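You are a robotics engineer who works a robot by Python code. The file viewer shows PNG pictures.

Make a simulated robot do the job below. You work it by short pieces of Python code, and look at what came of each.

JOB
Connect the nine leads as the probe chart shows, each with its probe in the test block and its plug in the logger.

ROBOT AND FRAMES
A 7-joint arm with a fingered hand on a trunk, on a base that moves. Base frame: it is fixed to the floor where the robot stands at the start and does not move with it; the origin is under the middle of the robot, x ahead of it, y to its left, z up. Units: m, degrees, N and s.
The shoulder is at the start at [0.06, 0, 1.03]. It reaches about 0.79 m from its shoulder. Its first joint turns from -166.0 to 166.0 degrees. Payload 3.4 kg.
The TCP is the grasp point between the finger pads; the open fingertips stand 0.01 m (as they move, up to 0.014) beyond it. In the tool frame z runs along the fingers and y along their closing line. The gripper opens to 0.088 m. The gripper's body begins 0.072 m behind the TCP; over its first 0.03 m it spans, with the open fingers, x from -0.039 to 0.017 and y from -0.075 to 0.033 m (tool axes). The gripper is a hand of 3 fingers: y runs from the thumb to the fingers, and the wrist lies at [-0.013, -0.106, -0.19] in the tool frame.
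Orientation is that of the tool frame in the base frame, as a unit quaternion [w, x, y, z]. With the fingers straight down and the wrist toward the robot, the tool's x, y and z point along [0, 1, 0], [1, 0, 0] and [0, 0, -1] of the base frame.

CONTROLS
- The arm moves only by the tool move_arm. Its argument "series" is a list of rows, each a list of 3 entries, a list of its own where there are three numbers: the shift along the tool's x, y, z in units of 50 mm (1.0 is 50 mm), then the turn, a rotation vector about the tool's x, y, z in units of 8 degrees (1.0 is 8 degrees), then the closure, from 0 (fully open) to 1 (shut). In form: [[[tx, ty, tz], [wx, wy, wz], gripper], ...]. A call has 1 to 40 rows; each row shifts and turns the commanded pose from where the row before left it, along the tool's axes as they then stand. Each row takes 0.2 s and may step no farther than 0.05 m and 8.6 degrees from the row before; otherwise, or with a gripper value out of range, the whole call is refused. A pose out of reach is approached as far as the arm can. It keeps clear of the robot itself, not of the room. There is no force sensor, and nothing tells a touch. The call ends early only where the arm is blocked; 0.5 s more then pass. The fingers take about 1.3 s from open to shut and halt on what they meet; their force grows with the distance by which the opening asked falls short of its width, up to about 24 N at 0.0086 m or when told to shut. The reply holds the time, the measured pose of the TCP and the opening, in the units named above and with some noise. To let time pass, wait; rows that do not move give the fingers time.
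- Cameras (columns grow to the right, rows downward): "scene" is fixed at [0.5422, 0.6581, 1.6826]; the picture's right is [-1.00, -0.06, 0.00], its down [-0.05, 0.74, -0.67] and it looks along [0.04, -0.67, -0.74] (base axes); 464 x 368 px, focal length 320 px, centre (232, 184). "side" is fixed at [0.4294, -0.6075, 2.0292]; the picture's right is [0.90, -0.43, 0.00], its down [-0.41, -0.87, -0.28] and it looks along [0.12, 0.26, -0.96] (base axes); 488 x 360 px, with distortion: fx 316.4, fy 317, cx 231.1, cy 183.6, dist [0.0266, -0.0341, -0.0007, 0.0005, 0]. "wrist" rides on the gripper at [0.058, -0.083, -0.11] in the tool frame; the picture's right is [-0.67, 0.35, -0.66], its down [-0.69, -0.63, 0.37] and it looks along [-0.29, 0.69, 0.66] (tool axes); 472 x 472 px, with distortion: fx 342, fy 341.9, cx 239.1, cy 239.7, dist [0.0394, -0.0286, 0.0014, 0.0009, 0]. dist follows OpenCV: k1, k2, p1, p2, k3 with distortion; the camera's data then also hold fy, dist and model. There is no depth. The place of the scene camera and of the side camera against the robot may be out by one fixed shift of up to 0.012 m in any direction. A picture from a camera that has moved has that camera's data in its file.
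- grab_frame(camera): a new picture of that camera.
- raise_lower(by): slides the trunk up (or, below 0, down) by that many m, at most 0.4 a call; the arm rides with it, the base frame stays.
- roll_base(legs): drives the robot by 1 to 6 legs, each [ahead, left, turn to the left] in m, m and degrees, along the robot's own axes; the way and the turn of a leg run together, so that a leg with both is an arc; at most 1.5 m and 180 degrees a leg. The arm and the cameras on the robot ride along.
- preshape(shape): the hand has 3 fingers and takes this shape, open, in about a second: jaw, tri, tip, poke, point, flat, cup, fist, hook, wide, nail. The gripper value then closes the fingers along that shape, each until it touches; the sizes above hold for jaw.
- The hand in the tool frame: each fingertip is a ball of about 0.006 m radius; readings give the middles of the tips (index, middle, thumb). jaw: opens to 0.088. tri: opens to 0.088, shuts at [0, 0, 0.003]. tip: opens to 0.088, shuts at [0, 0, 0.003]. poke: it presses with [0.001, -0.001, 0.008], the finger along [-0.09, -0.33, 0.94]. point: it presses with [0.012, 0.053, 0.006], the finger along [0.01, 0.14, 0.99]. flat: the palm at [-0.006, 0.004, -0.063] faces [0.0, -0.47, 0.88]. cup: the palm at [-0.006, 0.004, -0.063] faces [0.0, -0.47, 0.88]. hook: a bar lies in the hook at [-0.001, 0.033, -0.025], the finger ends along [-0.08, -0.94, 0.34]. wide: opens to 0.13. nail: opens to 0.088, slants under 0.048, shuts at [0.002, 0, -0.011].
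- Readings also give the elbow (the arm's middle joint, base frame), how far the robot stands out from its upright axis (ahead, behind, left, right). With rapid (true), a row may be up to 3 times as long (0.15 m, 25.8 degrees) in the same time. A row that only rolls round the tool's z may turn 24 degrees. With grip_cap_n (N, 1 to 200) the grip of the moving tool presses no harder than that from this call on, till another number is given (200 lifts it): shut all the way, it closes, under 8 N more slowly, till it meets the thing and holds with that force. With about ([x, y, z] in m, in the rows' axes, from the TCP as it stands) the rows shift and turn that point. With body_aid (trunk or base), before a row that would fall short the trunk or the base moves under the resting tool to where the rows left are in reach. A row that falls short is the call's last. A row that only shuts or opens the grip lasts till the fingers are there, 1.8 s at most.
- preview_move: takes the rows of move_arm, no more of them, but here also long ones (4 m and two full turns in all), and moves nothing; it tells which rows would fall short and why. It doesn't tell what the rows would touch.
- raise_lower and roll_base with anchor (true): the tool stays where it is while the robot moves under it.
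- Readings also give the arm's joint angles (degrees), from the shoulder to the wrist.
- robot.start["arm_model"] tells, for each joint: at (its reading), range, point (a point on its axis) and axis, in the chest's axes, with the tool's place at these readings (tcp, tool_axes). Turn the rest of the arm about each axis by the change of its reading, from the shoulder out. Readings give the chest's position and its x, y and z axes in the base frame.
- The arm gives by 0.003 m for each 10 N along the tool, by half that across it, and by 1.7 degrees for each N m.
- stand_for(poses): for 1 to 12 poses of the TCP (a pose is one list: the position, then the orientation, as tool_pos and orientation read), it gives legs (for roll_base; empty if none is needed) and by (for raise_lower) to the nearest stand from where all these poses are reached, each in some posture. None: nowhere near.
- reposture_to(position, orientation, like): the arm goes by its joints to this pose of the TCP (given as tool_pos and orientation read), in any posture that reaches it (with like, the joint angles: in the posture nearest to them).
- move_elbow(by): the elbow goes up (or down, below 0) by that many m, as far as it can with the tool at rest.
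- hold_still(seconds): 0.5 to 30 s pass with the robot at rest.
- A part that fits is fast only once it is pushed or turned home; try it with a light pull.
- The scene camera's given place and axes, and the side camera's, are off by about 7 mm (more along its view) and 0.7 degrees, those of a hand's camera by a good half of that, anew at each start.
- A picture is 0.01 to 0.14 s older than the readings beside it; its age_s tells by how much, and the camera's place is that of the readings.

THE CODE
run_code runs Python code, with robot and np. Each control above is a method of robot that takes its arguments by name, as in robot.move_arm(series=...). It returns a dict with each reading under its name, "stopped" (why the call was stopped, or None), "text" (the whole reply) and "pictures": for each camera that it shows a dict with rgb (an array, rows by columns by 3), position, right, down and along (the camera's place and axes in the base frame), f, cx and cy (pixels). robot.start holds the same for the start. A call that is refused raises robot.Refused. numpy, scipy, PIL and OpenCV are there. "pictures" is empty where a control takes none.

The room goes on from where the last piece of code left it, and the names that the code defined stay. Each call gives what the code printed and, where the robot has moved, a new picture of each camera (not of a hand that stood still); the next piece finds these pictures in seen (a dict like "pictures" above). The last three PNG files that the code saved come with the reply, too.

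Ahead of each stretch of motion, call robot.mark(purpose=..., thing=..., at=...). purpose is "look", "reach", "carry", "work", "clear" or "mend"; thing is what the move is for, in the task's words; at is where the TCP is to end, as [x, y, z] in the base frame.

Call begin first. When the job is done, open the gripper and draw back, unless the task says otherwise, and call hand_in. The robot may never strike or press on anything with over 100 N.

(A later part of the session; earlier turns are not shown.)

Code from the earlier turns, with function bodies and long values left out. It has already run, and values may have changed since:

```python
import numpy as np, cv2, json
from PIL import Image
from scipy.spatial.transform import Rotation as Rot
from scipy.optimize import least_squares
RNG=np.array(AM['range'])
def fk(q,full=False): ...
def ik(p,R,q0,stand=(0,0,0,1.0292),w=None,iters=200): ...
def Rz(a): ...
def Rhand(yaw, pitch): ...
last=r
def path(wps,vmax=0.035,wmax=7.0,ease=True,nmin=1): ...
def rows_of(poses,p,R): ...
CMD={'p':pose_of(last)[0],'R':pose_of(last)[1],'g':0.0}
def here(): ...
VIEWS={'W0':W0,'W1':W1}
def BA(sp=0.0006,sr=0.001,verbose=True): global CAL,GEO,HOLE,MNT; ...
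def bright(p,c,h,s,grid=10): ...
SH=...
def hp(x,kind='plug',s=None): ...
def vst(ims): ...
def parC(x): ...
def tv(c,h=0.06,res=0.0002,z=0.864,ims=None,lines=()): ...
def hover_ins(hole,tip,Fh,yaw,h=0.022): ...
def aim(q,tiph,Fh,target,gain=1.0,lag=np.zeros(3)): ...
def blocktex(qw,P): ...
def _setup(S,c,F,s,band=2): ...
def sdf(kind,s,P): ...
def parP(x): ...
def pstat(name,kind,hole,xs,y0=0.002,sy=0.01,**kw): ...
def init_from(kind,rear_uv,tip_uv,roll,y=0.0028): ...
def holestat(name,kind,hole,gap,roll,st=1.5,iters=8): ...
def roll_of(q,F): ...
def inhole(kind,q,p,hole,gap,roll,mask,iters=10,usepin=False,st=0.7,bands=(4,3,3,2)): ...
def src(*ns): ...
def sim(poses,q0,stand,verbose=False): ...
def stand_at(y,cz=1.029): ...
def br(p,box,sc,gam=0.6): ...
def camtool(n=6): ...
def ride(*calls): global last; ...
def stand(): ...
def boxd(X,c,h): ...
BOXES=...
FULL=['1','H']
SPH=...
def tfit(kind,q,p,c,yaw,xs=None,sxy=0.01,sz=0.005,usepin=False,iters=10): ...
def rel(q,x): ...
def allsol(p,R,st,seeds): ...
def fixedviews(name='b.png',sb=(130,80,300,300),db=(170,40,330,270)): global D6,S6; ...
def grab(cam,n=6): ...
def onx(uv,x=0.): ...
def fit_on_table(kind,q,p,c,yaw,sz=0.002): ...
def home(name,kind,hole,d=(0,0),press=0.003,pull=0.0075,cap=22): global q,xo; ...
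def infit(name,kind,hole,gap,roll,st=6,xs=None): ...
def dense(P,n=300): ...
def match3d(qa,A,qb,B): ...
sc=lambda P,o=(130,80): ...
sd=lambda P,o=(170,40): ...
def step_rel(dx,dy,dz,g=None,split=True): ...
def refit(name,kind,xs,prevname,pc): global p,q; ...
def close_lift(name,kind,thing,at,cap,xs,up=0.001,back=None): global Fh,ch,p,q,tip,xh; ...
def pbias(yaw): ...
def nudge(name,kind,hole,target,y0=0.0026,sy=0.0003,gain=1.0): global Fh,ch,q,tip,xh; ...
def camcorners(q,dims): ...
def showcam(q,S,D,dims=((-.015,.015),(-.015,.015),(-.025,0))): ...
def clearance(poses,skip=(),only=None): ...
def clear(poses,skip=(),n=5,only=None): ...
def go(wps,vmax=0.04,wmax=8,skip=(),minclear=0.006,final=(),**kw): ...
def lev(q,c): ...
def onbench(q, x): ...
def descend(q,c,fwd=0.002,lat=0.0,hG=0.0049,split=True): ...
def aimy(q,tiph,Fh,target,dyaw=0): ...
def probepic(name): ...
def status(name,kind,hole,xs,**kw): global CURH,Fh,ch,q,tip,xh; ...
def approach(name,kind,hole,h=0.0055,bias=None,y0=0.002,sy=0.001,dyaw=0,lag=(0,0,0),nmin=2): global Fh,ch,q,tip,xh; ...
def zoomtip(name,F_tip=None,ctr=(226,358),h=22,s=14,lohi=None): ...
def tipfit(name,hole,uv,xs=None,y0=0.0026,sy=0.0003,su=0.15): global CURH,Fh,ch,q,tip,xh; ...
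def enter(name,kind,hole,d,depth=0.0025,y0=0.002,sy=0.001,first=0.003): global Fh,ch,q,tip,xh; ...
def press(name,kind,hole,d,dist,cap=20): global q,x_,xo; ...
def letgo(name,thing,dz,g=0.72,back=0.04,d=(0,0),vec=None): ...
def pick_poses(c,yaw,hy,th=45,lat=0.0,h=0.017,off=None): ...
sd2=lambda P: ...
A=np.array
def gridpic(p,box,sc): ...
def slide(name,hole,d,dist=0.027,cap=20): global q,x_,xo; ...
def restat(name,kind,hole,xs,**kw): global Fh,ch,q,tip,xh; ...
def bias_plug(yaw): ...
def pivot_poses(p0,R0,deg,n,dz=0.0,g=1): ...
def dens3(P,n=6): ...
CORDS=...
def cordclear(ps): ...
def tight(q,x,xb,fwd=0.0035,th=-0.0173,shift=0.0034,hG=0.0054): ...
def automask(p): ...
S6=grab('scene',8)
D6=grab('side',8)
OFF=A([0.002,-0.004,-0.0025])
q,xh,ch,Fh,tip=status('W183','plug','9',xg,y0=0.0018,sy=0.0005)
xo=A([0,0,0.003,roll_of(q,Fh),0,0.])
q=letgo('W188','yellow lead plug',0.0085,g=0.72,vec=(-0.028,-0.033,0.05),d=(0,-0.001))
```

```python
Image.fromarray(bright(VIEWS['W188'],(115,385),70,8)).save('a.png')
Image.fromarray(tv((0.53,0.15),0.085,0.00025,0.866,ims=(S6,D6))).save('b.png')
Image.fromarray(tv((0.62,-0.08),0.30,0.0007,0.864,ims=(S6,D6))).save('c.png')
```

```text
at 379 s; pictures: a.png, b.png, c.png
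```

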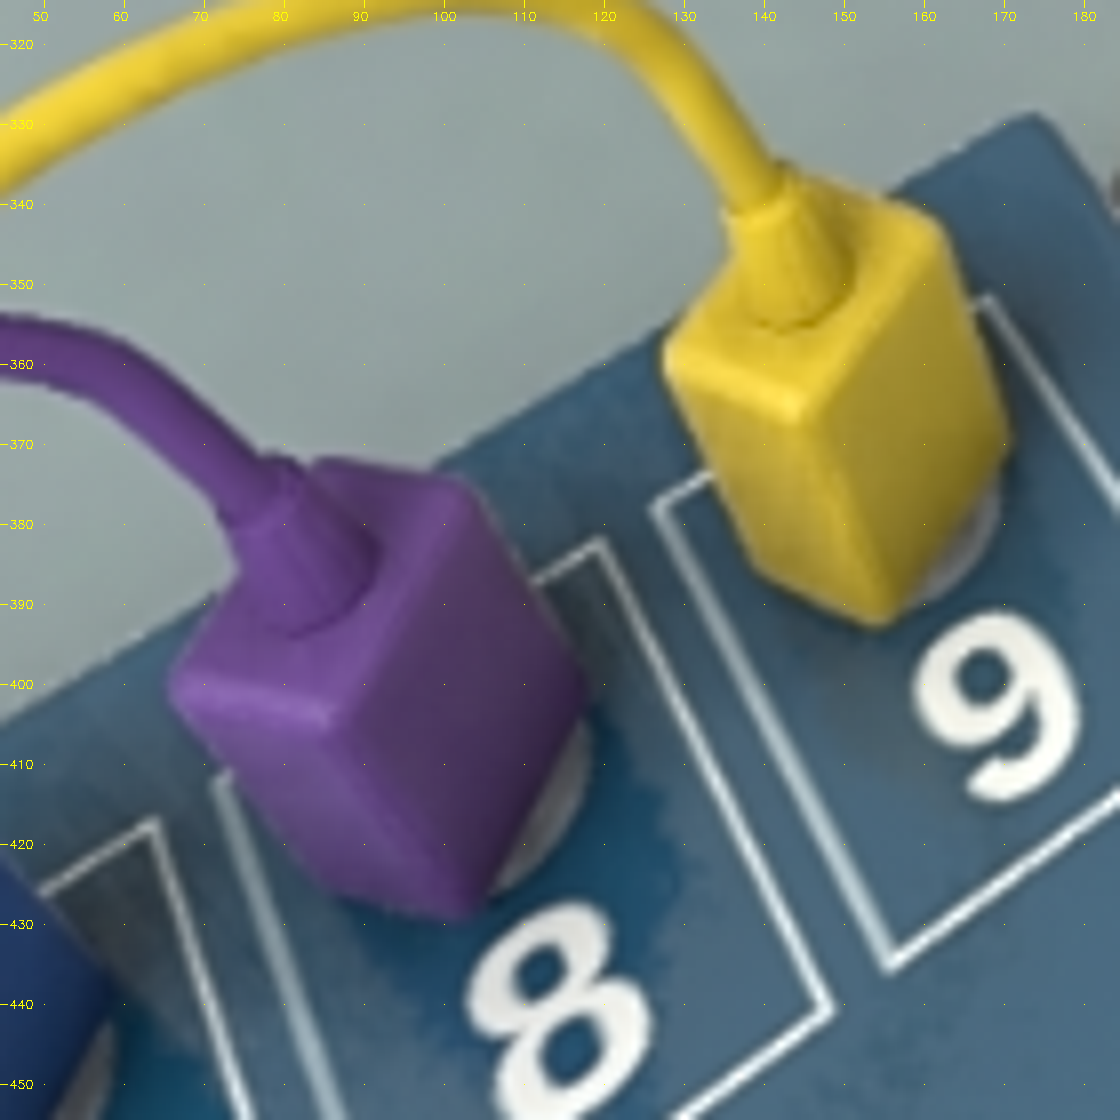

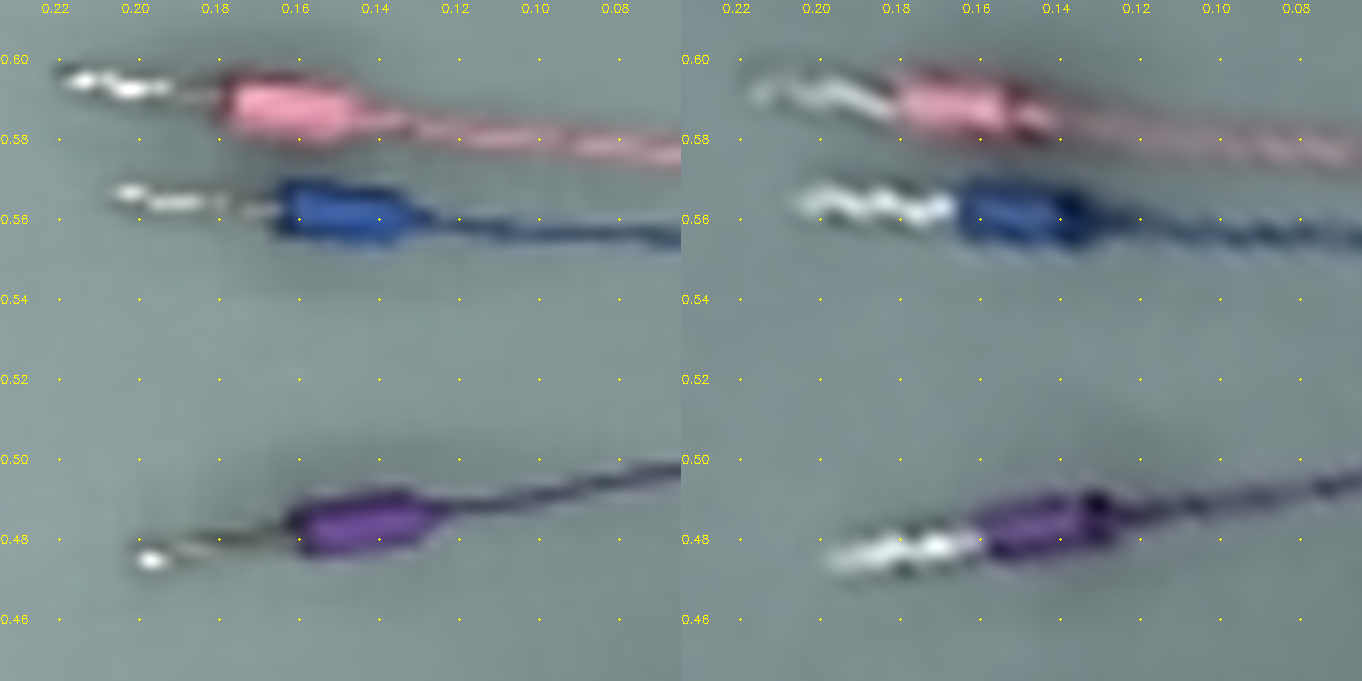

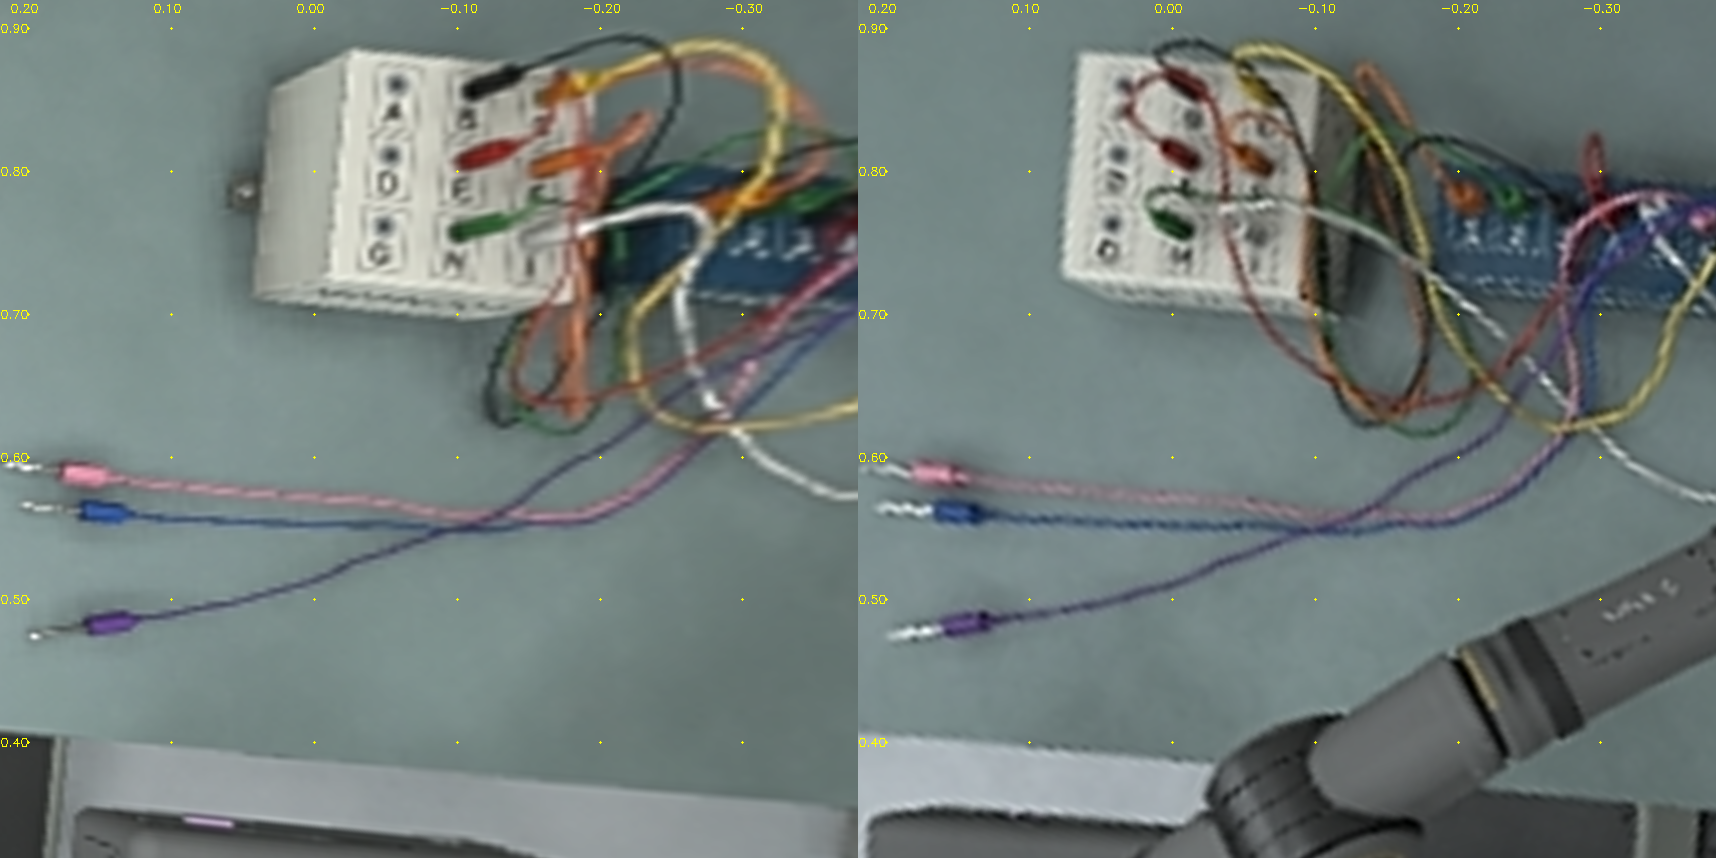

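```python
xg=A([0.0045,0.0026,-0.0005,0,-6,0.]); ch,Fh,s_=hp(xg,'probe'); tip=ch+Fh[:,0]*(s_['L']/2+s_['pin'])
OFF[:]=[0,0,0]; keep=list(FULL)
for h in 'GDA':
    for yw in (10,0,-15,-30,-45,-60,-75,-90):
        pi_,Ri=hover_ins(h,tip,Fh,yw,-0.04)
        o=clearance([(pi_,Ri,0.74)],(),[k for k in SPH if k!='tcp'])
        t=robot.stand_for(poses=[list(pi_)+list(np.roll(Rot.from_matrix(Ri).as_quat(),1))])
        w=pi_+Ri@A([-0.013,-0.106,-0.19])
        print(h,yw,[(round(a*1000),b,c_) for a,b,c_,d in o[:5]],'wrist',w.round(3),round(np.linalg.norm(w-A([0.223,-0.006,1.10])),3),t.get('legs'),t.get('by'))
    FULL.append(h)
FULL[:]=keep
```

```text
G 10 [(7, 'index', 'H'), (16, 'mid', 'H'), (21, 'thumb2', 'block'), (24, 'mid', 'block'), (27, 'mid2', 'block')] wrist [0.57  0.086 1.058] 0.361 [] 0.0
G 0 [(12, 'index', 'H'), (21, 'thumb2', 'block'), (24, 'mid', 'H'), (24, 'mid', 'block'), (27, 'mid2', 'block')] wrist [0.586 0.115 1.058] 0.385 [] 0.0
G -15 [(21, 'thumb2', 'block'), (21, 'index', 'H'), (25, 'mid', 'block'), (27, 'mid2', 'block'), (32, 'index', 'block')] wrist [0.62  0.153 1.058] 0.429 [] 0.0
G -30 [(21, 'thumb2', 'block'), (25, 'mid', 'block'), (27, 'mid2', 'block'), (31, 'index', 'H'), (32, 'index', 'block')] wrist [0.662 0.18  1.058] 0.479 [[0.0, 0.075, 0.0]] 0.0
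G -45 [(21, 'thumb2', 'block'), (25, 'mid', 'block'), (27, 'mid2', 'block'), (32, 'index', 'block'), (35, 'thumb', 'block')] wrist [0.71  0.196 1.058] 0.529 [[0.075, 0.075, 0.0]] -0.2
G -60 [(21, 'thumb2', 'block'), (24, 'mid', 'block'), (27, 'mid2', 'block'), (32, 'index', 'block'), (35, 'thumb', 'block')] wrist [0.76  0.199 1.058] 0.576 [[0.15, 0.075, 0.0]] -0.2
G -75 [(21, 'thumb2', 'block'), (24, 'mid', 'block'), (27, 'mid2', 'block'), (32, 'index', 'block'), (34, 'thumb', 'block')] wrist [0.809 0.188 1.058] 0.619 [[0.15, 0.15, 0.0]] -0.2
G -90 [(21, 'thumb2', 'block'), (24, 'mid', 'block'), (27, 'mid2', 'block'), (32, 'index', 'block'), (33, 'thumb', 'block')] wrist [0.854 0.166 1.058] 0.655 [[0.225, 0.075, 0.0]] -0.2
D 10 [(0, 'mid', 'H'), (1, 'mid2', 'G'), (7, 'index', 'E'), (11, 'thumb', 'G'), (14, 'mid', 'G')] wrist [0.616 0.082 1.058] 0.405 [] 0.0
D 0 [(-2, 'mid2', 'G'), (3, 'mid', 'H'), (7, 'mid', 'G'), (12, 'index', 'E'), (13, 'index', 'H')] wrist [0.632 0.111 1.058] 0.428 [] 0.0
D -15 [(-3, 'mid', 'G'), (-2, 'mid2', 'G'), (12, 'index', 'H'), (12, 'mid', 'H'), (13, 'palm2', 'G')] wrist [0.666 0.148 1.058] 0.471 [[0.0, 0.075, 0.0]] 0.0
D -30 [(-5, 'mid', 'G'), (2, 'mid2', 'G'), (7, 'index', 'G'), (14, 'palm2', 'G'), (17, 'index', 'H')] wrist [0.708 0.176 1.058] 0.52 [[0.075, 0.075, 0.0]] -0.2
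D -45 [(-5, 'mid', 'G'), (3, 'index', 'G'), (10, 'mid2', 'G'), (19, 'palm2', 'G'), (21, 'thumb2', 'block')] wrist [0.756 0.192 1.058] 0.57 [[0.15, 0.075, 0.0]] -0.2
D -60 [(1, 'mid', 'G'), (3, 'index', 'G'), (19, 'mid2', 'G'), (21, 'thumb2', 'block'), (24, 'mid', 'block')] wrist [0.806 0.194 1.058] 0.618 [[0.15, 0.15, 0.0]] -0.2
D -75 [(4, 'index', 'G'), (12, 'mid', 'G'), (21, 'thumb2', 'block'), (24, 'mid', 'block'), (27, 'mid2', 'block')] wrist [0.855 0.184 1.058] 0.661 [[0.225, 0.075, 0.0]] -0.2
D -90 [(11, 'index', 'G'), (21, 'thumb2', 'block'), (23, 'mid', 'G'), (24, 'mid', 'block'), (27, 'mid2', 'block')] wrist [0.9   0.161 1.058] 0.699 [[0.225, 0.15, 0.0]] -0.2
A 10 [(0, 'mid', 'E'), (1, 'mid2', 'D'), (7, 'index', 'B'), (11, 'thumb', 'D'), (12, 'palm', 'G')] wrist [0.662 0.077 1.058] 0.448 [] 0.0
A 0 [(-2, 'mid2', 'D'), (3, 'mid', 'E'), (7, 'mid', 'D'), (12, 'index', 'B'), (13, 'index', 'E')] wrist [0.678 0.107 1.058] 0.471 [[0.0, 0.075, 0.0]] 0.0
A -15 [(-3, 'mid', 'D'), (-2, 'mid2', 'D'), (12, 'index', 'E'), (12, 'mid', 'E'), (13, 'palm2', 'D')] wrist [0.712 0.144 1.058] 0.513 [[0.075, 0.075, 0.0]] -0.2
A -30 [(-5, 'mid', 'D'), (2, 'mid2', 'D'), (7, 'index', 'D'), (14, 'palm2', 'D'), (17, 'index', 'E')] wrist [0.754 0.172 1.058] 0.561 [[0.15, 0.0, 0.0]] -0.2
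A -45 [(-5, 'mid', 'D'), (3, 'index', 'D'), (10, 'mid2', 'D'), (19, 'palm2', 'D'), (21, 'thumb2', 'block')] wrist [0.801 0.187 1.058] 0.611 [[0.15, 0.15, 0.0]] -0.2
A -60 [(1, 'mid', 'D'), (3, 'index', 'D'), (19, 'mid2', 'D'), (21, 'thumb2', 'block'), (24, 'mid', 'block')] wrist [0.852 0.19  1.058] 0.66 [[0.225, 0.075, 0.0]] -0.2
A -75 [(4, 'index', 'D'), (12, 'mid', 'D'), (21, 'thumb2', 'block'), (24, 'mid', 'block'), (27, 'mid2', 'block')] wrist [0.901 0.18  1.058] 0.704 [[0.225, 0.15, 0.0]] -0.2
A -90 [(5, 'wrist', 'chart'), (11, 'cam', 'chart'), (11, 'index', 'D'), (12, 'flange', 'chart'), (21, 'thumb2', 'block')] wrist [0.946 0.157 1.058] 0.742 [[0.225, 0.15, 0.0]] -0.2
at 379 s; pictures: scene, wrist, side
```

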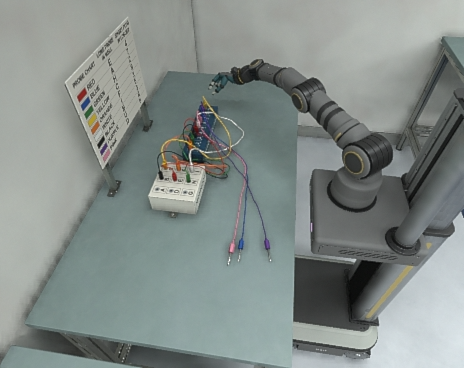

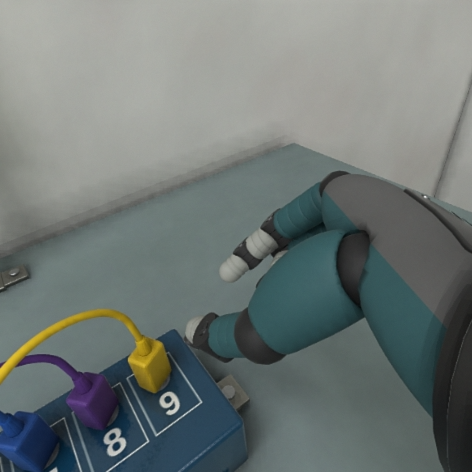

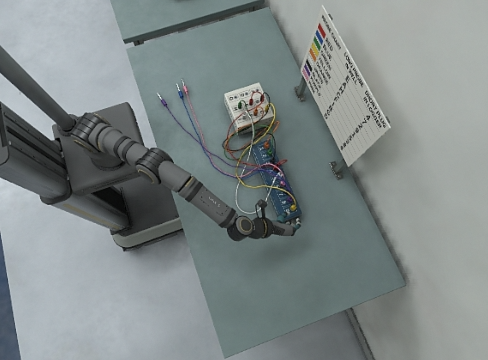

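```python
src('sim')
CORDS['yellow']=dense(A([[0.741,-0.481,0.95],[0.74,-0.46,0.99],[0.72,-0.41,1.005],[0.68,-0.36,1.0],[0.63,-0.31,0.93],[0.62,-0.26,0.885],[0.66,-0.21,0.9],[0.74,-0.2,0.97],[0.8,-0.17,1.03]])) if False else CORDS.get('yellow',None)
CORDS.pop('yellow',None)
OFF[:]=[0.001,0.001,-0.002]
cb=A([0.558,0.1515]); ph,pg,Rg=pick_poses(cb,84,84,h=0.017)
wps=[(A([0.61,-0.46,1.04]),Rhand(22,50),0.74),(A([0.56,-0.2,1.07]),Rhand(0,55),0.76),(A([0.55,0.03,1.02]),Rhand(-35,72),0.78),(A([0.55,0.125,0.96]),Rhand(-72,110),0.78),(ph+[0,-0.004,0.025],Rg,0.78),(ph,Rg,0.78)]
ps=path([here()]+wps,vmax=0.045,wmax=8); cordclear(ps); clear(ps); fin=[(pg,Rg,0.78)]; clear(fin,only=[k for k in SPH if k!='tcp'])
print(len(ps),robot.preview_move(series=rows_of(ps+fin,CMD['p'],CMD['R']))['text'])
r=sim(ps+fin,last['joint angles'],stand(),True); print(r)
```

```text
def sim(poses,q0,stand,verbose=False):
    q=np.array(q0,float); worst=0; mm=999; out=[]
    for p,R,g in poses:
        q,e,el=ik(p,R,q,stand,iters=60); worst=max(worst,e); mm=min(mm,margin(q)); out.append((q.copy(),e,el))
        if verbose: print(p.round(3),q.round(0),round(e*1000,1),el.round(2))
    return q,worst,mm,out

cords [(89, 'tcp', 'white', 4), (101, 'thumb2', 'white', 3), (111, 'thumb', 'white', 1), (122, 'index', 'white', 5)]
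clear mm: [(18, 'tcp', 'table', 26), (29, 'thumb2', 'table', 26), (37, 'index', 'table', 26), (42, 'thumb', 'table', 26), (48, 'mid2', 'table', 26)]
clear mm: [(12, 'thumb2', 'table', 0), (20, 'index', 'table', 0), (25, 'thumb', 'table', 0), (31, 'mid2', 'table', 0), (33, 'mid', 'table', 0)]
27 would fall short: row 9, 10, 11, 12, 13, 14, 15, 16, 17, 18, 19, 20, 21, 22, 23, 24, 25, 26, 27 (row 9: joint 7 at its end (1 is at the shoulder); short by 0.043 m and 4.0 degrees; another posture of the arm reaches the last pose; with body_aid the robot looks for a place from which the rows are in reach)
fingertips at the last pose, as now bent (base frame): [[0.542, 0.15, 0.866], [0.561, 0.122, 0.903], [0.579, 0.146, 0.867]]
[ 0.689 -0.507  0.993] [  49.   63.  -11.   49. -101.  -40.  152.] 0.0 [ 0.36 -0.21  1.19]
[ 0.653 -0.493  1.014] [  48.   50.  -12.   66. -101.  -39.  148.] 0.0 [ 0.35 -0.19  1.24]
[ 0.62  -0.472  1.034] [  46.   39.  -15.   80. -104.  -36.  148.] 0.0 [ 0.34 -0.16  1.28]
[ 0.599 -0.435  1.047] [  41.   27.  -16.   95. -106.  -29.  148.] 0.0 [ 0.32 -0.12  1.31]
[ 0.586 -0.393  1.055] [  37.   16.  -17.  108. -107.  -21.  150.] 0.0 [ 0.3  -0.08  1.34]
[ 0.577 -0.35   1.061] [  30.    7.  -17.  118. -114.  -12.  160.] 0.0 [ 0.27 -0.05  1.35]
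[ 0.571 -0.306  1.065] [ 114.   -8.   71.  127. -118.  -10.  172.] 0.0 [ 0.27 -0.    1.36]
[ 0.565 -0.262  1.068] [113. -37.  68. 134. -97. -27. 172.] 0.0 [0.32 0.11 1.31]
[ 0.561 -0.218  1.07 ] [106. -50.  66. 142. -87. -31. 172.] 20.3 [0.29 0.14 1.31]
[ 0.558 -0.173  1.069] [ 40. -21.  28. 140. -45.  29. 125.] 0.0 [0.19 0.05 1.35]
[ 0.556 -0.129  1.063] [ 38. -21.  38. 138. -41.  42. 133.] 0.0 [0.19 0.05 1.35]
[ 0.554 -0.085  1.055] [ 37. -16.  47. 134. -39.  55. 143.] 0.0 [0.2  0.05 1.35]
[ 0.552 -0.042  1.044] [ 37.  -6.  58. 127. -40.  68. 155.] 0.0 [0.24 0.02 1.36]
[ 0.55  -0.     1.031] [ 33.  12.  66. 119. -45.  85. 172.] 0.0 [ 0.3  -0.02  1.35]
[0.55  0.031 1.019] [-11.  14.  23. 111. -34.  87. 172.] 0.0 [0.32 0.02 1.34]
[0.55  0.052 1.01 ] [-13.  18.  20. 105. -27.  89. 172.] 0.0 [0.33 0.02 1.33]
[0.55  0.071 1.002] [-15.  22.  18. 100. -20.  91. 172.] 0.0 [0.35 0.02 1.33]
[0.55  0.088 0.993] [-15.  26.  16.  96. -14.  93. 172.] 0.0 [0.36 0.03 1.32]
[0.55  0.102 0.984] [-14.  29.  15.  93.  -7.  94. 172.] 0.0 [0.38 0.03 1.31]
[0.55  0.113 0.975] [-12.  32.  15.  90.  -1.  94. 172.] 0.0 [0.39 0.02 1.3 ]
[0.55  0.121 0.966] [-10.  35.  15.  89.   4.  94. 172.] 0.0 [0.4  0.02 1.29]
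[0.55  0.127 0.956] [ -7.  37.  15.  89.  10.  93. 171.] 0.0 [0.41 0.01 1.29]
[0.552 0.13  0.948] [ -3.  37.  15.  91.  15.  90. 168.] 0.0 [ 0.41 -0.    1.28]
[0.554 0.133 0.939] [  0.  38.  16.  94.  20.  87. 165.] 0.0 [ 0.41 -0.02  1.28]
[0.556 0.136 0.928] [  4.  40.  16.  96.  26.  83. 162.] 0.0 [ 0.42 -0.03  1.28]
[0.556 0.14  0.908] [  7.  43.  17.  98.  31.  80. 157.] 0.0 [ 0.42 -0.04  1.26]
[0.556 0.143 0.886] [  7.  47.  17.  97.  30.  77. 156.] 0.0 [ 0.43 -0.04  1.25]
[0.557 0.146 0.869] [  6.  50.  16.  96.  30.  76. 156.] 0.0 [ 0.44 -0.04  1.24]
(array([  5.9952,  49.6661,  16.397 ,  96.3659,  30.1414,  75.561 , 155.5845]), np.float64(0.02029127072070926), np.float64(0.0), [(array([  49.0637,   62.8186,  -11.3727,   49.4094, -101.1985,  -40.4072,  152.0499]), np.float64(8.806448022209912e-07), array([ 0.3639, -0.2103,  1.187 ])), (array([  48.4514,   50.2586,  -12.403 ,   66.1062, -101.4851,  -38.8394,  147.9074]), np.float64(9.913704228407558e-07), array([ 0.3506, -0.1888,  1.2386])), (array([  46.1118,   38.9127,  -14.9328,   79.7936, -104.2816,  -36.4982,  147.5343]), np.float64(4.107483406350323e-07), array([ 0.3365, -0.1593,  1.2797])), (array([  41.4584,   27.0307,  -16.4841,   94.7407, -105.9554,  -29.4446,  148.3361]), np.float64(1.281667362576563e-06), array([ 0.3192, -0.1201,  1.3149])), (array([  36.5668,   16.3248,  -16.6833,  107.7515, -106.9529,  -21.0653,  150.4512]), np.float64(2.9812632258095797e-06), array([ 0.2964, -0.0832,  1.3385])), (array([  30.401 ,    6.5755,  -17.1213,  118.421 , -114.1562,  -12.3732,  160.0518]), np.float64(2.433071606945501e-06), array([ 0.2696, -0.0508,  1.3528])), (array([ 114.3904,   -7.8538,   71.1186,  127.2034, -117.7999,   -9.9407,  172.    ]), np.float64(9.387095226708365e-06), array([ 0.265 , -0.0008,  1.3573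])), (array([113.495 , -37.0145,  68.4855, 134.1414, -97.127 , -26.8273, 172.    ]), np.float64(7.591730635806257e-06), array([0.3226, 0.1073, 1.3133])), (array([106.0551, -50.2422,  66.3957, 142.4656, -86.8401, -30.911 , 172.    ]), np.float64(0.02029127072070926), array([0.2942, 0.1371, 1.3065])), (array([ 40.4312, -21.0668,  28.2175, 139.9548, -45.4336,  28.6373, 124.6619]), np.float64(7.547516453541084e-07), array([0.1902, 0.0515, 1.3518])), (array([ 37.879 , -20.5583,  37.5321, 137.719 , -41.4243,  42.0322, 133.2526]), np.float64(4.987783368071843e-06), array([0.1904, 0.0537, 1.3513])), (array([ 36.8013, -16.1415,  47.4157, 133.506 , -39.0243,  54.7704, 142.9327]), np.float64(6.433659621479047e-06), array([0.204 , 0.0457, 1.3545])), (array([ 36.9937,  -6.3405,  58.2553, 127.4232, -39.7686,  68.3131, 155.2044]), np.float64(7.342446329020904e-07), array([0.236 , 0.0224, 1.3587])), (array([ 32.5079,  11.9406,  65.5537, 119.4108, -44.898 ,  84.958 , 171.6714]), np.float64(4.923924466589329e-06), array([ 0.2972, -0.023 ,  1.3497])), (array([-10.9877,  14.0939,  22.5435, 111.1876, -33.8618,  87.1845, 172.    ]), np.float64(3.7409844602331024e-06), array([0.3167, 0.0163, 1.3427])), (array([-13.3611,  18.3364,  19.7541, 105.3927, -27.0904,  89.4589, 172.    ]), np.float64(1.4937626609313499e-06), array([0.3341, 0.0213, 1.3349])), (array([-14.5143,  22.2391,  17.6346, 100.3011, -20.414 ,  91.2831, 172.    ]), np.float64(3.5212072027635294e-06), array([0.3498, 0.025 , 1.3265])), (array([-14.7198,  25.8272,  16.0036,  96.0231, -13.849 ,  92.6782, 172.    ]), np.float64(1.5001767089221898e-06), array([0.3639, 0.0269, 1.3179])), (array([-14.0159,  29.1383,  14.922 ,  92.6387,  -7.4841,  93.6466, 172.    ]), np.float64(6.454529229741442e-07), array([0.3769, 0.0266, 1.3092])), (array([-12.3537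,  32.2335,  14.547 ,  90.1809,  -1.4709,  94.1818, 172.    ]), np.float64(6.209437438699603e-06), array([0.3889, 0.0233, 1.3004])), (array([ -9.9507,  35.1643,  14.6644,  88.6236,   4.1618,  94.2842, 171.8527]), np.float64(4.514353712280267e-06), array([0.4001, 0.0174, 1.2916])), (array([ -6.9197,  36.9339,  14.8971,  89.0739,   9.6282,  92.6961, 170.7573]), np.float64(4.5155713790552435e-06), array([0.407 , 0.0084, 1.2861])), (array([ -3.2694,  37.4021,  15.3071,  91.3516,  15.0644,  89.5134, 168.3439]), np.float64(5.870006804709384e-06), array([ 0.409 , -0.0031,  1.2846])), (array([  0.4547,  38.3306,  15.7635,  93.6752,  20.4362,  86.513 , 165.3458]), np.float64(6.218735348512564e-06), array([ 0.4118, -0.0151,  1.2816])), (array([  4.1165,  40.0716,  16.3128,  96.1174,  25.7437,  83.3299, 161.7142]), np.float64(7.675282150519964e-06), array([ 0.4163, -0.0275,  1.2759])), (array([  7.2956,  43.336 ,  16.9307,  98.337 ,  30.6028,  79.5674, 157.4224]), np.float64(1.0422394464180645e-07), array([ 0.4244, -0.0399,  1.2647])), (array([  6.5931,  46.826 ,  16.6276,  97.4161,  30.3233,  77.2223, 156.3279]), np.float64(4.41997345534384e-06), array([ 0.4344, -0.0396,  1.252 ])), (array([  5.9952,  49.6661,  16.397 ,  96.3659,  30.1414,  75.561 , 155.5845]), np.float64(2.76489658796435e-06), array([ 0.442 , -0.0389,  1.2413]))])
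at 379 s; pictures: scene, wrist, side
```

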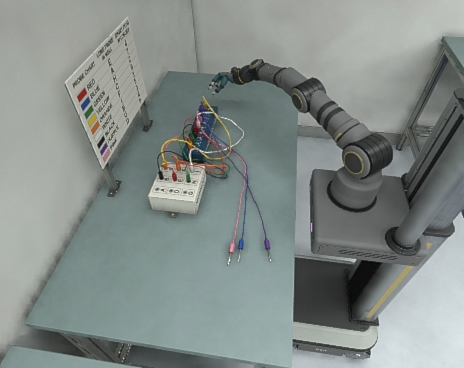

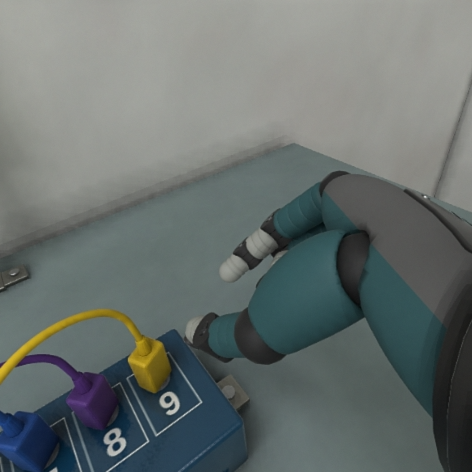

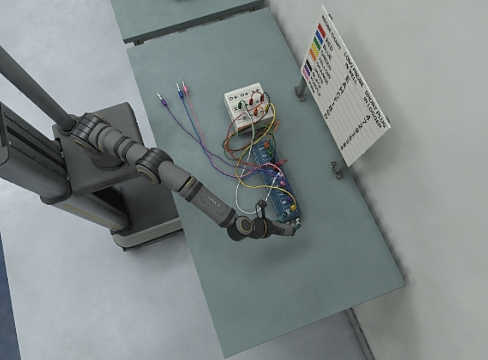

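```python
import itertools
res=[]
for xm,zm,y1,p1,y2,p2 in itertools.product((0.58,0.63),(1.07,),(0,-15,-30),(55,70,85),(-35,-50),(80,95)):
    wps=[(A([0.63,-0.45,1.04]),Rhand((28+y1)/2+5,(47+p1)/2),0.74),(A([xm,-0.2,zm]),Rhand(y1,p1),0.76),(A([xm-0.02,0.03,1.02]),Rhand(y2,p2),0.78),(A([0.555,0.12,0.955]),Rhand(-78,118),0.78),(ph+[0,-0.004,0.025],Rg,0.78),(ph,Rg,0.78)]
    ps=path([here()]+wps,vmax=0.045,wmax=8)
    qq,w,mm,out=sim(ps,last['joint angles'],stand())
    Q=A([o[0] for o in out]); jump=np.abs(np.diff(np.vstack([last['joint angles'],Q]),axis=0)).max()
    res.append((round(jump),round(mm),round(w*1000,1),len(ps),xm,zm,y1,p1,y2,p2))
res.sort(); 
for r in res[:14]: print(r)
```

```text
(29, 0, np.float64(404.5), 26, 0.58, 1.07, -15, 85, -35, 95)
(30, 0, np.float64(404.5), 27, 0.58, 1.07, -15, 85, -35, 80)
(31, 0, np.float64(404.5), 25, 0.58, 1.07, 0, 70, -50, 95)
(33, 0, np.float64(404.2), 25, 0.58, 1.07, 0, 85, -50, 95)
(33, 0, np.float64(404.2), 26, 0.58, 1.07, 0, 85, -50, 80)
(33, 0, np.float64(404.2), 27, 0.58, 1.07, 0, 85, -35, 80)
(33, 0, np.float64(404.5), 26, 0.58, 1.07, 0, 85, -35, 95)
(36, 0, np.float64(404.5), 26, 0.58, 1.07, -15, 85, -50, 80)
(38, 0, np.float64(404.2), 25, 0.58, 1.07, -15, 85, -50, 95)
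(39, 0, np.float64(28.1), 25, 0.63, 1.07, -15, 55, -50, 95)
(39, 0, np.float64(404.5), 27, 0.63, 1.07, -15, 85, -35, 80)
(40, 0, np.float64(28.5), 24, 0.58, 1.07, -30, 55, -50, 95)
(40, 0, np.float64(28.5), 25, 0.58, 1.07, -30, 55, -50, 80)
(40, 0, np.float64(404.5), 26, 0.63, 1.07, -15, 85, -50, 80)
at 379 s; pictures: none, as the robot has not moved
```

```python
def fkw(q):
    bx,by,h,cz=stand(); t,R=fk(q); Rb=Rz(h); return Rb@t+[bx,by,cz],Rb@R
def ypr(R):
    z=R[:,2]; y=R[:,1]; yw=np.degrees(np.arctan2(y[0],-y[1])); Rl=Rz(-yw)@R
    return round(yw),round(np.degrees(np.arctan2(-Rl[2,2],Rl[0,2]))),round(np.degrees(np.arcsin(y[2])))
qa=A(last['joint angles']); qb=A([7,43,17,98,31,80,157.])
qb,e,_=ik(ph+[0,-0.004,0.025],Rg,qb,stand())
for u in np.linspace(0,1,11):
    qq=qa+(qb-qa)*u+np.sin(np.pi*u)*A([0,-22,0,20,0,0,0]); pp,RR=fkw(qq); print(round(u,1),qq.round(0),pp.round(3),ypr(RR))
```

```text
0.0 [  49.   72.  -12.   36. -103.  -41.  158.] [ 0.709 -0.513  0.978] (28, 40, 2)
0.1 [ 45.  62. -10.  49. -89. -29. 158.] [ 0.742 -0.509  1.036] (15, 29, 1)
0.2 [ 41.  53.  -7.  60. -76. -17. 158.] [ 0.757 -0.494  1.07 ] (3, 20, -6)
0.3 [ 36.  45.  -4.  71. -63.  -5. 158.] [ 0.76  -0.463  1.074] (-7, 17, -18)
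0.4 [ 32.  39.  -1.  80. -49.   7. 158.] [ 0.755 -0.415  1.051] (-18, 19, -30)
0.5 [ 28.  35.   2.  87. -36.  19. 158.] [ 0.743 -0.348  1.008] (-33, 28, -41)
0.6 [ 24.  33.   5.  93. -23.  31. 158.] [ 0.722 -0.264  0.959] (-54, 47, -46)
0.7 [ 20.  34.   8.  96.  -9.  44. 158.] [ 0.691 -0.166  0.915] (-75, 80, -42)
0.8 [ 15.  36.  11.  98.   4.  56. 158.] [ 0.651 -0.06   0.889] (-89, 106, -31)
0.9 [ 11.  39.  14.  98.  17.  68. 157.] [0.604 0.045 0.887] (-96, 122, -16)
1.0 [  7.  43.  17.  98.  31.  80. 157.] [0.556 0.139 0.911] (-96, 135, 0)
at 379 s; pictures: none, as the robot has not moved
```

```python
def jplan(qa,qb,zmin,n=17,mj=10,wj=0.004):
    us=np.linspace(0,1,n); B=np.c_[np.sin(np.pi*us),np.sin(2*np.pi*us),np.sin(3*np.pi*us)]
    def traj(v): return qa+(qb-qa)*us[:,None]+B@v.reshape(3,7)
    def res(v):
        Q=traj(v); PR=[fkw(q_) for q_ in Q]; P=A([a for a,b in PR]); Rr=Rot.from_matrix([b for a,b in PR])
        r=[(np.diff(P,axis=0)/0.045).ravel(),(np.degrees((Rr[:-1].inv()*Rr[1:]).as_rotvec())/8).ravel(),(np.diff(Q,axis=0)/14).ravel(),
           np.maximum(0,A([zmin(p_) for p_ in P])-P[:,2])/0.003,(np.maximum(0,mj-np.minimum(Q-RNG[:,0],RNG[:,1]-Q))/1.0).ravel(),(np.diff(P,2,axis=0)/0.02).ravel()]
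        return np.concatenate(r)
    v=least_squares(res,np.zeros(21),x_scale=10,max_nfev=60).x; Q=traj(v); return Q,[fkw(q_) for q_ in Q]
def zm(p_):
    x,y=p_[:2]; fy=np.interp(y,[-0.52,-0.43,-0.08,0.06,0.14],[0.975,1.06,1.06,0.97,0.9]); return fy-np.interp(x,[0.5,0.62],[0.07,0])
Q,PR=jplan(qa,qb,zm)
for qq,(pp,RR) in zip(Q,PR): print(qq.round(0),pp.round(3),ypr(RR))
```

```text
[  49.   72.  -12.   36. -103.  -41.  158.] [ 0.709 -0.513  0.978] (28, 40, 2)
[ 45.  63. -11.  49. -97. -32. 155.] [ 0.722 -0.506  1.002] (20, 37, 3)
[ 42.  55.  -9.  61. -90. -23. 153.] [ 0.73  -0.492  1.021] (13, 35, 2)
[ 39.  47.  -7.  72. -83. -13. 149.] [ 0.733 -0.47   1.036] (6, 35, 0)
[ 36.  40.  -3.  80. -75.  -1. 146.] [ 0.734 -0.441  1.049] (-2, 35, -3)
[ 33.  33.   0.  86. -66.  11. 143.] [ 0.731 -0.406  1.06 ] (-9, 37, -6)
[ 30.  28.   4.  89. -57.  23. 140.] [ 0.725 -0.363  1.068] (-16, 40, -11)
[ 28.  23.   8.  91. -47.  36. 139.] [ 0.715 -0.314  1.074] (-23, 45, -16)
[ 25.  20.  11.  92. -38.  48. 139.] [ 0.702 -0.259  1.077] (-30, 51, -21)
[ 22.  17.  13.  92. -29.  59. 140.] [ 0.685 -0.203  1.077] (-38, 60, -26)
[ 19.  16.  14.  91. -21.  68. 143.] [ 0.667 -0.148  1.072] (-48, 71, -29)
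[ 17.  17.  15.  91. -13.  75. 147.] [ 0.649 -0.097  1.06 ] (-58, 84, -30)
[ 14.  19.  15.  92.  -4.  80. 150.] [ 0.632 -0.049  1.04 ] (-67, 98, -28)
[ 12.  23.  15.  93.   4.  83. 153.] [ 0.616 -0.001  1.012] (-76, 110, -24)
[ 10.  29.  16.  94.  13.  83. 155.] [0.599 0.046 0.979] (-83, 120, -18)
[  9.  35.  16.  96.  22.  82. 157.] [0.579 0.094 0.944] (-90, 128, -10)
[  7.  43.  17.  98.  31.  80. 157.] [0.556 0.139 0.911] (-96, 135, 0)
at 379 s; pictures: none, as the robot has not moved
```

```python
ARCH=[(A([0.78,-0.20,0.95]),A([0.09,0.19,0.09])),(A([0.69,-0.35,0.935]),A([0.09,0.11,0.075]))]
def archd(PR,boxes=ARCH):
    X=A([[p_+R_@A(t) for t,r in SPH.values()] for p_,R_ in PR]); rr=A([r for t,r in SPH.values()])
    return np.min([boxd(X.reshape(-1,3),c_,h_).reshape(X.shape[:2])-rr for c_,h_ in boxes+[BOXES['block']]],axis=0)
def jplan(qa,qb,zmin,n=19,mj=10,dmin=0.03,v0=None):
    us=np.linspace(0,1,n); B=np.c_[np.sin(np.pi*us),np.sin(2*np.pi*us),np.sin(3*np.pi*us)]
    def traj(v): return qa+(qb-qa)*us[:,None]+B@v.reshape(3,7)
    def res(v):
        Q=traj(v); PR=[fkw(q_) for q_ in Q]; P=A([a for a,b in PR]); Rr=Rot.from_matrix([b for a,b in PR])
        r=[(np.diff(P,axis=0)/0.045).ravel(),(np.degrees((Rr[:-1].inv()*Rr[1:]).as_rotvec())/8).ravel(),(np.diff(Q,axis=0)/16).ravel(),
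           np.maximum(0,A([zmin(p_) for p_ in P])-P[:,2])/0.004,(np.maximum(0,mj-np.minimum(Q-RNG[:,0],RNG[:,1]-Q))/1.0).ravel(),(np.diff(P,2,axis=0)/0.02).ravel(),
           (np.maximum(0,dmin-archd(PR[1:-1]))/0.006).ravel()]
        return np.concatenate(r)
    v=least_squares(res,np.zeros(21) if v0 is None else v0,x_scale=10,max_nfev=60).x; Q=traj(v); return Q,[fkw(q_) for q_ in Q]
v0=np.r_[[0,-40,0,25,0,10,-15],np.zeros(14)].astype(float)
Q,PR=jplan(qa,qb,zm,v0=v0); D=archd(PR)
for qq,(pp,RR),d in zip(Q,PR,D): print(qq.round(0),pp.round(3),ypr(RR),round(d.min()*1000),list(SPH)[d.argmin()])
wps=[(pp,RR,0.72+0.06*min(1,i/10)) for i,(pp,RR) in enumerate(PR)][2:-1:2]+[(ph+[0,-0.004,0.025],Rg,0.78),(ph,Rg,0.78)]
ps=path([here()]+wps,vmax=0.045,wmax=8); cordclear(ps); clear(ps)
print(len(ps),robot.preview_move(series=rows_of(ps+fin,CMD['p'],CMD['R']))['text'])
```

```text
[  49.   72.  -12.   36. -103.  -41.  158.] [ 0.709 -0.513  0.978] (28, 40, 2) 26 flange
[ 47.  62. -11.  50. -98. -33. 154.] [ 0.705 -0.518  1.003] (20, 39, 3) 30 thumb2
[ 45.  53.  -9.  64. -92. -24. 151.] [ 0.696 -0.511  1.023] (12, 38, 3) 29 thumb2
[ 43.  44.  -7.  75. -86. -15. 147.] [ 0.686 -0.495  1.038] (5, 38, 2) 30 thumb2
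[ 41.  36.  -5.  85. -79.  -5. 143.] [ 0.676 -0.472  1.048] (-2, 39, 0) 32 tcp
[ 39.  29.  -2.  93. -72.   5. 140.] [ 0.665 -0.442  1.055] (-8, 41, -2) 37 tcp
[ 36.  23.   1.  99. -64.  16. 137.] [ 0.654 -0.407  1.06 ] (-14, 45, -4) 30 tcp
[ 34.  18.   3. 102. -55.  28. 135.] [ 0.642 -0.368  1.062] (-21, 49, -8) 30 tcp
[ 31.  14.   6. 104. -47.  39. 134.] [ 0.629 -0.324  1.062] (-27, 54, -11) 43 tcp
[ 28.  11.   8. 105. -39.  50. 134.] [ 0.614 -0.278  1.06 ] (-34, 60, -15) 41 tcp
[ 25.   9.  10. 105. -31.  60. 135.] [ 0.599 -0.23   1.056] (-42, 68, -18) 38 tcp
[ 23.   9.  11. 105. -24.  69. 138.] [ 0.585 -0.183  1.05 ] (-49, 76, -20) 60 tcp
[ 20.  10.  12. 105. -16.  76. 141.] [ 0.574 -0.138  1.041] (-57, 86, -21) 99 tcp
[ 18.  12.  12. 104.  -9.  81. 145.] [ 0.566 -0.094  1.028] (-65, 95, -20) 110 thumb2
[ 15.  16.  13. 103.  -2.  84. 148.] [ 0.561 -0.05   1.011] (-71, 105, -18) 100 cam
[ 13.  21.  13. 102.   6.  85. 151.] [ 0.56  -0.005  0.989] (-78, 113, -16) 66 cam
[ 11.  28.  14. 101.  14.  84. 154.] [0.56  0.042 0.964] (-84, 122, -12) 38 cam
[  9.  35.  15. 100.  22.  82. 156.] [0.559 0.091 0.938] (-90, 129, -7) 33 wrist
[  7.  43.  17.  98.  31.  80. 157.] [0.556 0.139 0.911] (-96, 135, 0) 6 wrist
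cords [(61, 'tcp', 'white', 6), (72, 'thumb2', 'white', 6), (87, 'thumb', 'white', 5), (89, 'mid2', 'white', 6)]
clear mm: [(18, 'tcp', 'table', 21), (29, 'thumb2', 'table', 21), (37, 'index', 'table', 21), (42, 'thumb', 'table', 21), (48, 'mid2', 'table', 21)]
22 would fall short: row 5, 6, 7, 8, 9, 10, 11, 12 (row 5: joint 7 at its end (1 is at the shoulder); short by 0.006 m and 1.0 degrees; another posture of the arm reaches the last pose; with body_aid the robot looks for a place from which the rows are in reach)
fingertips at the last pose, as now bent (base frame): [[0.542, 0.15, 0.866], [0.561, 0.122, 0.903], [0.579, 0.146, 0.868]]
at 379 s; pictures: scene, wrist, side
```

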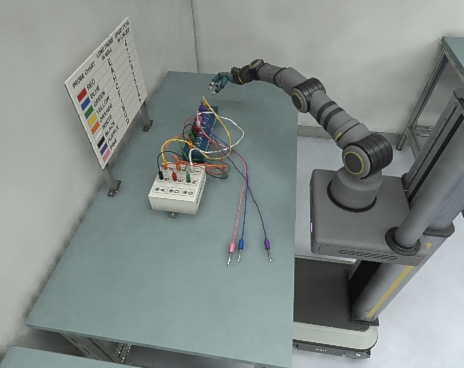

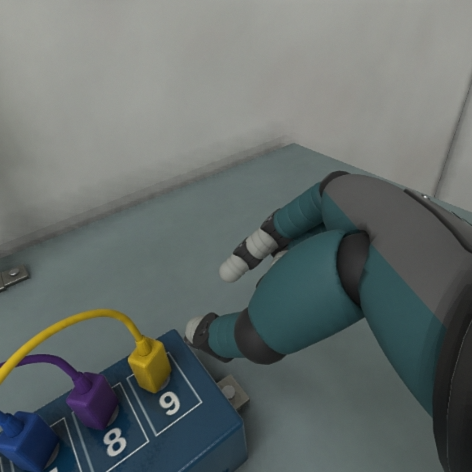

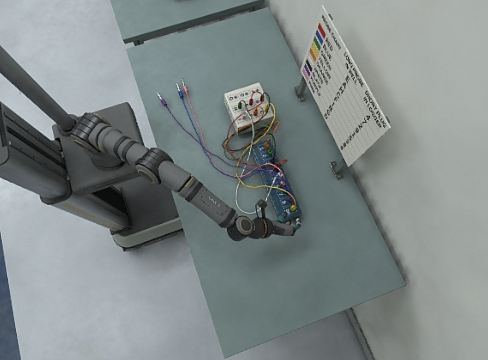

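```python
def variant(dp,dr):
    w=[]
    for i,(pp,RR) in enumerate(PR):
        f=np.interp(i,[0,3,7,12],[0,1,1,0]); y=RR[:,1]; hx=np.cross([0,0,1.],y); hx/=np.linalg.norm(hx)
        w.append((pp,Rot.from_rotvec(np.radians(-y*dp*f+hx*dr*f)).as_matrix()@RR,0.72+0.06*min(1,i/10)))
    return w[2:-1:2]+[(ph+[0,-0.004,0.025],Rg,0.78),(ph,Rg,0.78)]
for dp in (-12,-8,-4,0,4,8):
    for dr in (-6,0,6):
        w=variant(dp,dr); ps=path([here()]+w,vmax=0.045,wmax=8)
        t=robot.preview_move(series=rows_of(ps+fin,CMD['p'],CMD['R']))['text']; print(dp,dr,len(ps),ypr(w[1][1]),t.split('\n')[0][:110])
```

```text
-12 -6 24 (-2, 27, 6) every row is in reach
-12 0 23 (-2, 27, 0) every row is in reach
-12 6 23 (-1, 27, -6) every row is in reach
-8 -6 23 (-2, 31, 6) every row is in reach
-8 0 23 (-2, 31, 0) every row is in reach
-8 6 22 (-1, 31, -6) every row is in reach
-4 -6 23 (-2, 35, 6) every row is in reach
-4 0 22 (-2, 35, 0) every row is in reach
-4 6 22 (-1, 35, -6) would fall short: row 5, 6, 7, 8, 9, 10, 11, 12, 13, 14, 15 (row 5: joint 7 at its end (1 is at the shoulder);
0 -6 22 (-2, 39, 6) every row is in reach
0 0 22 (-2, 39, 0) would fall short: row 5, 6, 7, 8, 9, 10, 11, 12 (row 5: joint 7 at its end (1 is at the shoulder); short by 0.
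0 6 22 (-2, 39, -6) would fall short: row 4, 5, 6, 7, 8, 9, 10, 11, 12, 13, 14, 15, 16, 17, 18, 19, 20, 21, 22, 23 (row 4: joint 7
4 -6 22 (-1, 43, 6) every row is in reach
4 0 22 (-2, 43, 0) would fall short: row 5, 6, 7, 8, 9, 10, 11, 12, 13, 14, 15, 16, 17, 18, 19, 20, 21, 22, 23 (row 5: joint 7 at
4 6 22 (-2, 43, -6) would fall short: row 4, 5, 6, 7, 8, 9, 10, 11, 12, 13, 14, 15, 16, 17, 18, 19, 20, 21, 22, 23 (row 4: joint 7
8 -6 22 (-1, 47, 6) would fall short: row 5, 6, 7, 8, 9, 10, 11, 12, 13, 14, 15, 16, 17, 18, 19, 20, 21, 22, 23 (row 5: joint 7 at
8 0 22 (-2, 47, 0) would fall short: row 4, 5, 6, 7, 8, 9, 10, 11, 12, 13, 14, 15, 16, 17, 18, 19, 20, 21, 22, 23 (row 4: joint 7
8 6 22 (-2, 47, -6) would fall short: row 3, 4, 5, 6, 7, 8, 9, 10, 11, 12, 13, 14, 15, 16, 17, 18, 19, 20, 21, 22, 23 (row 3: join
at 379 s; pictures: scene, wrist, side
```

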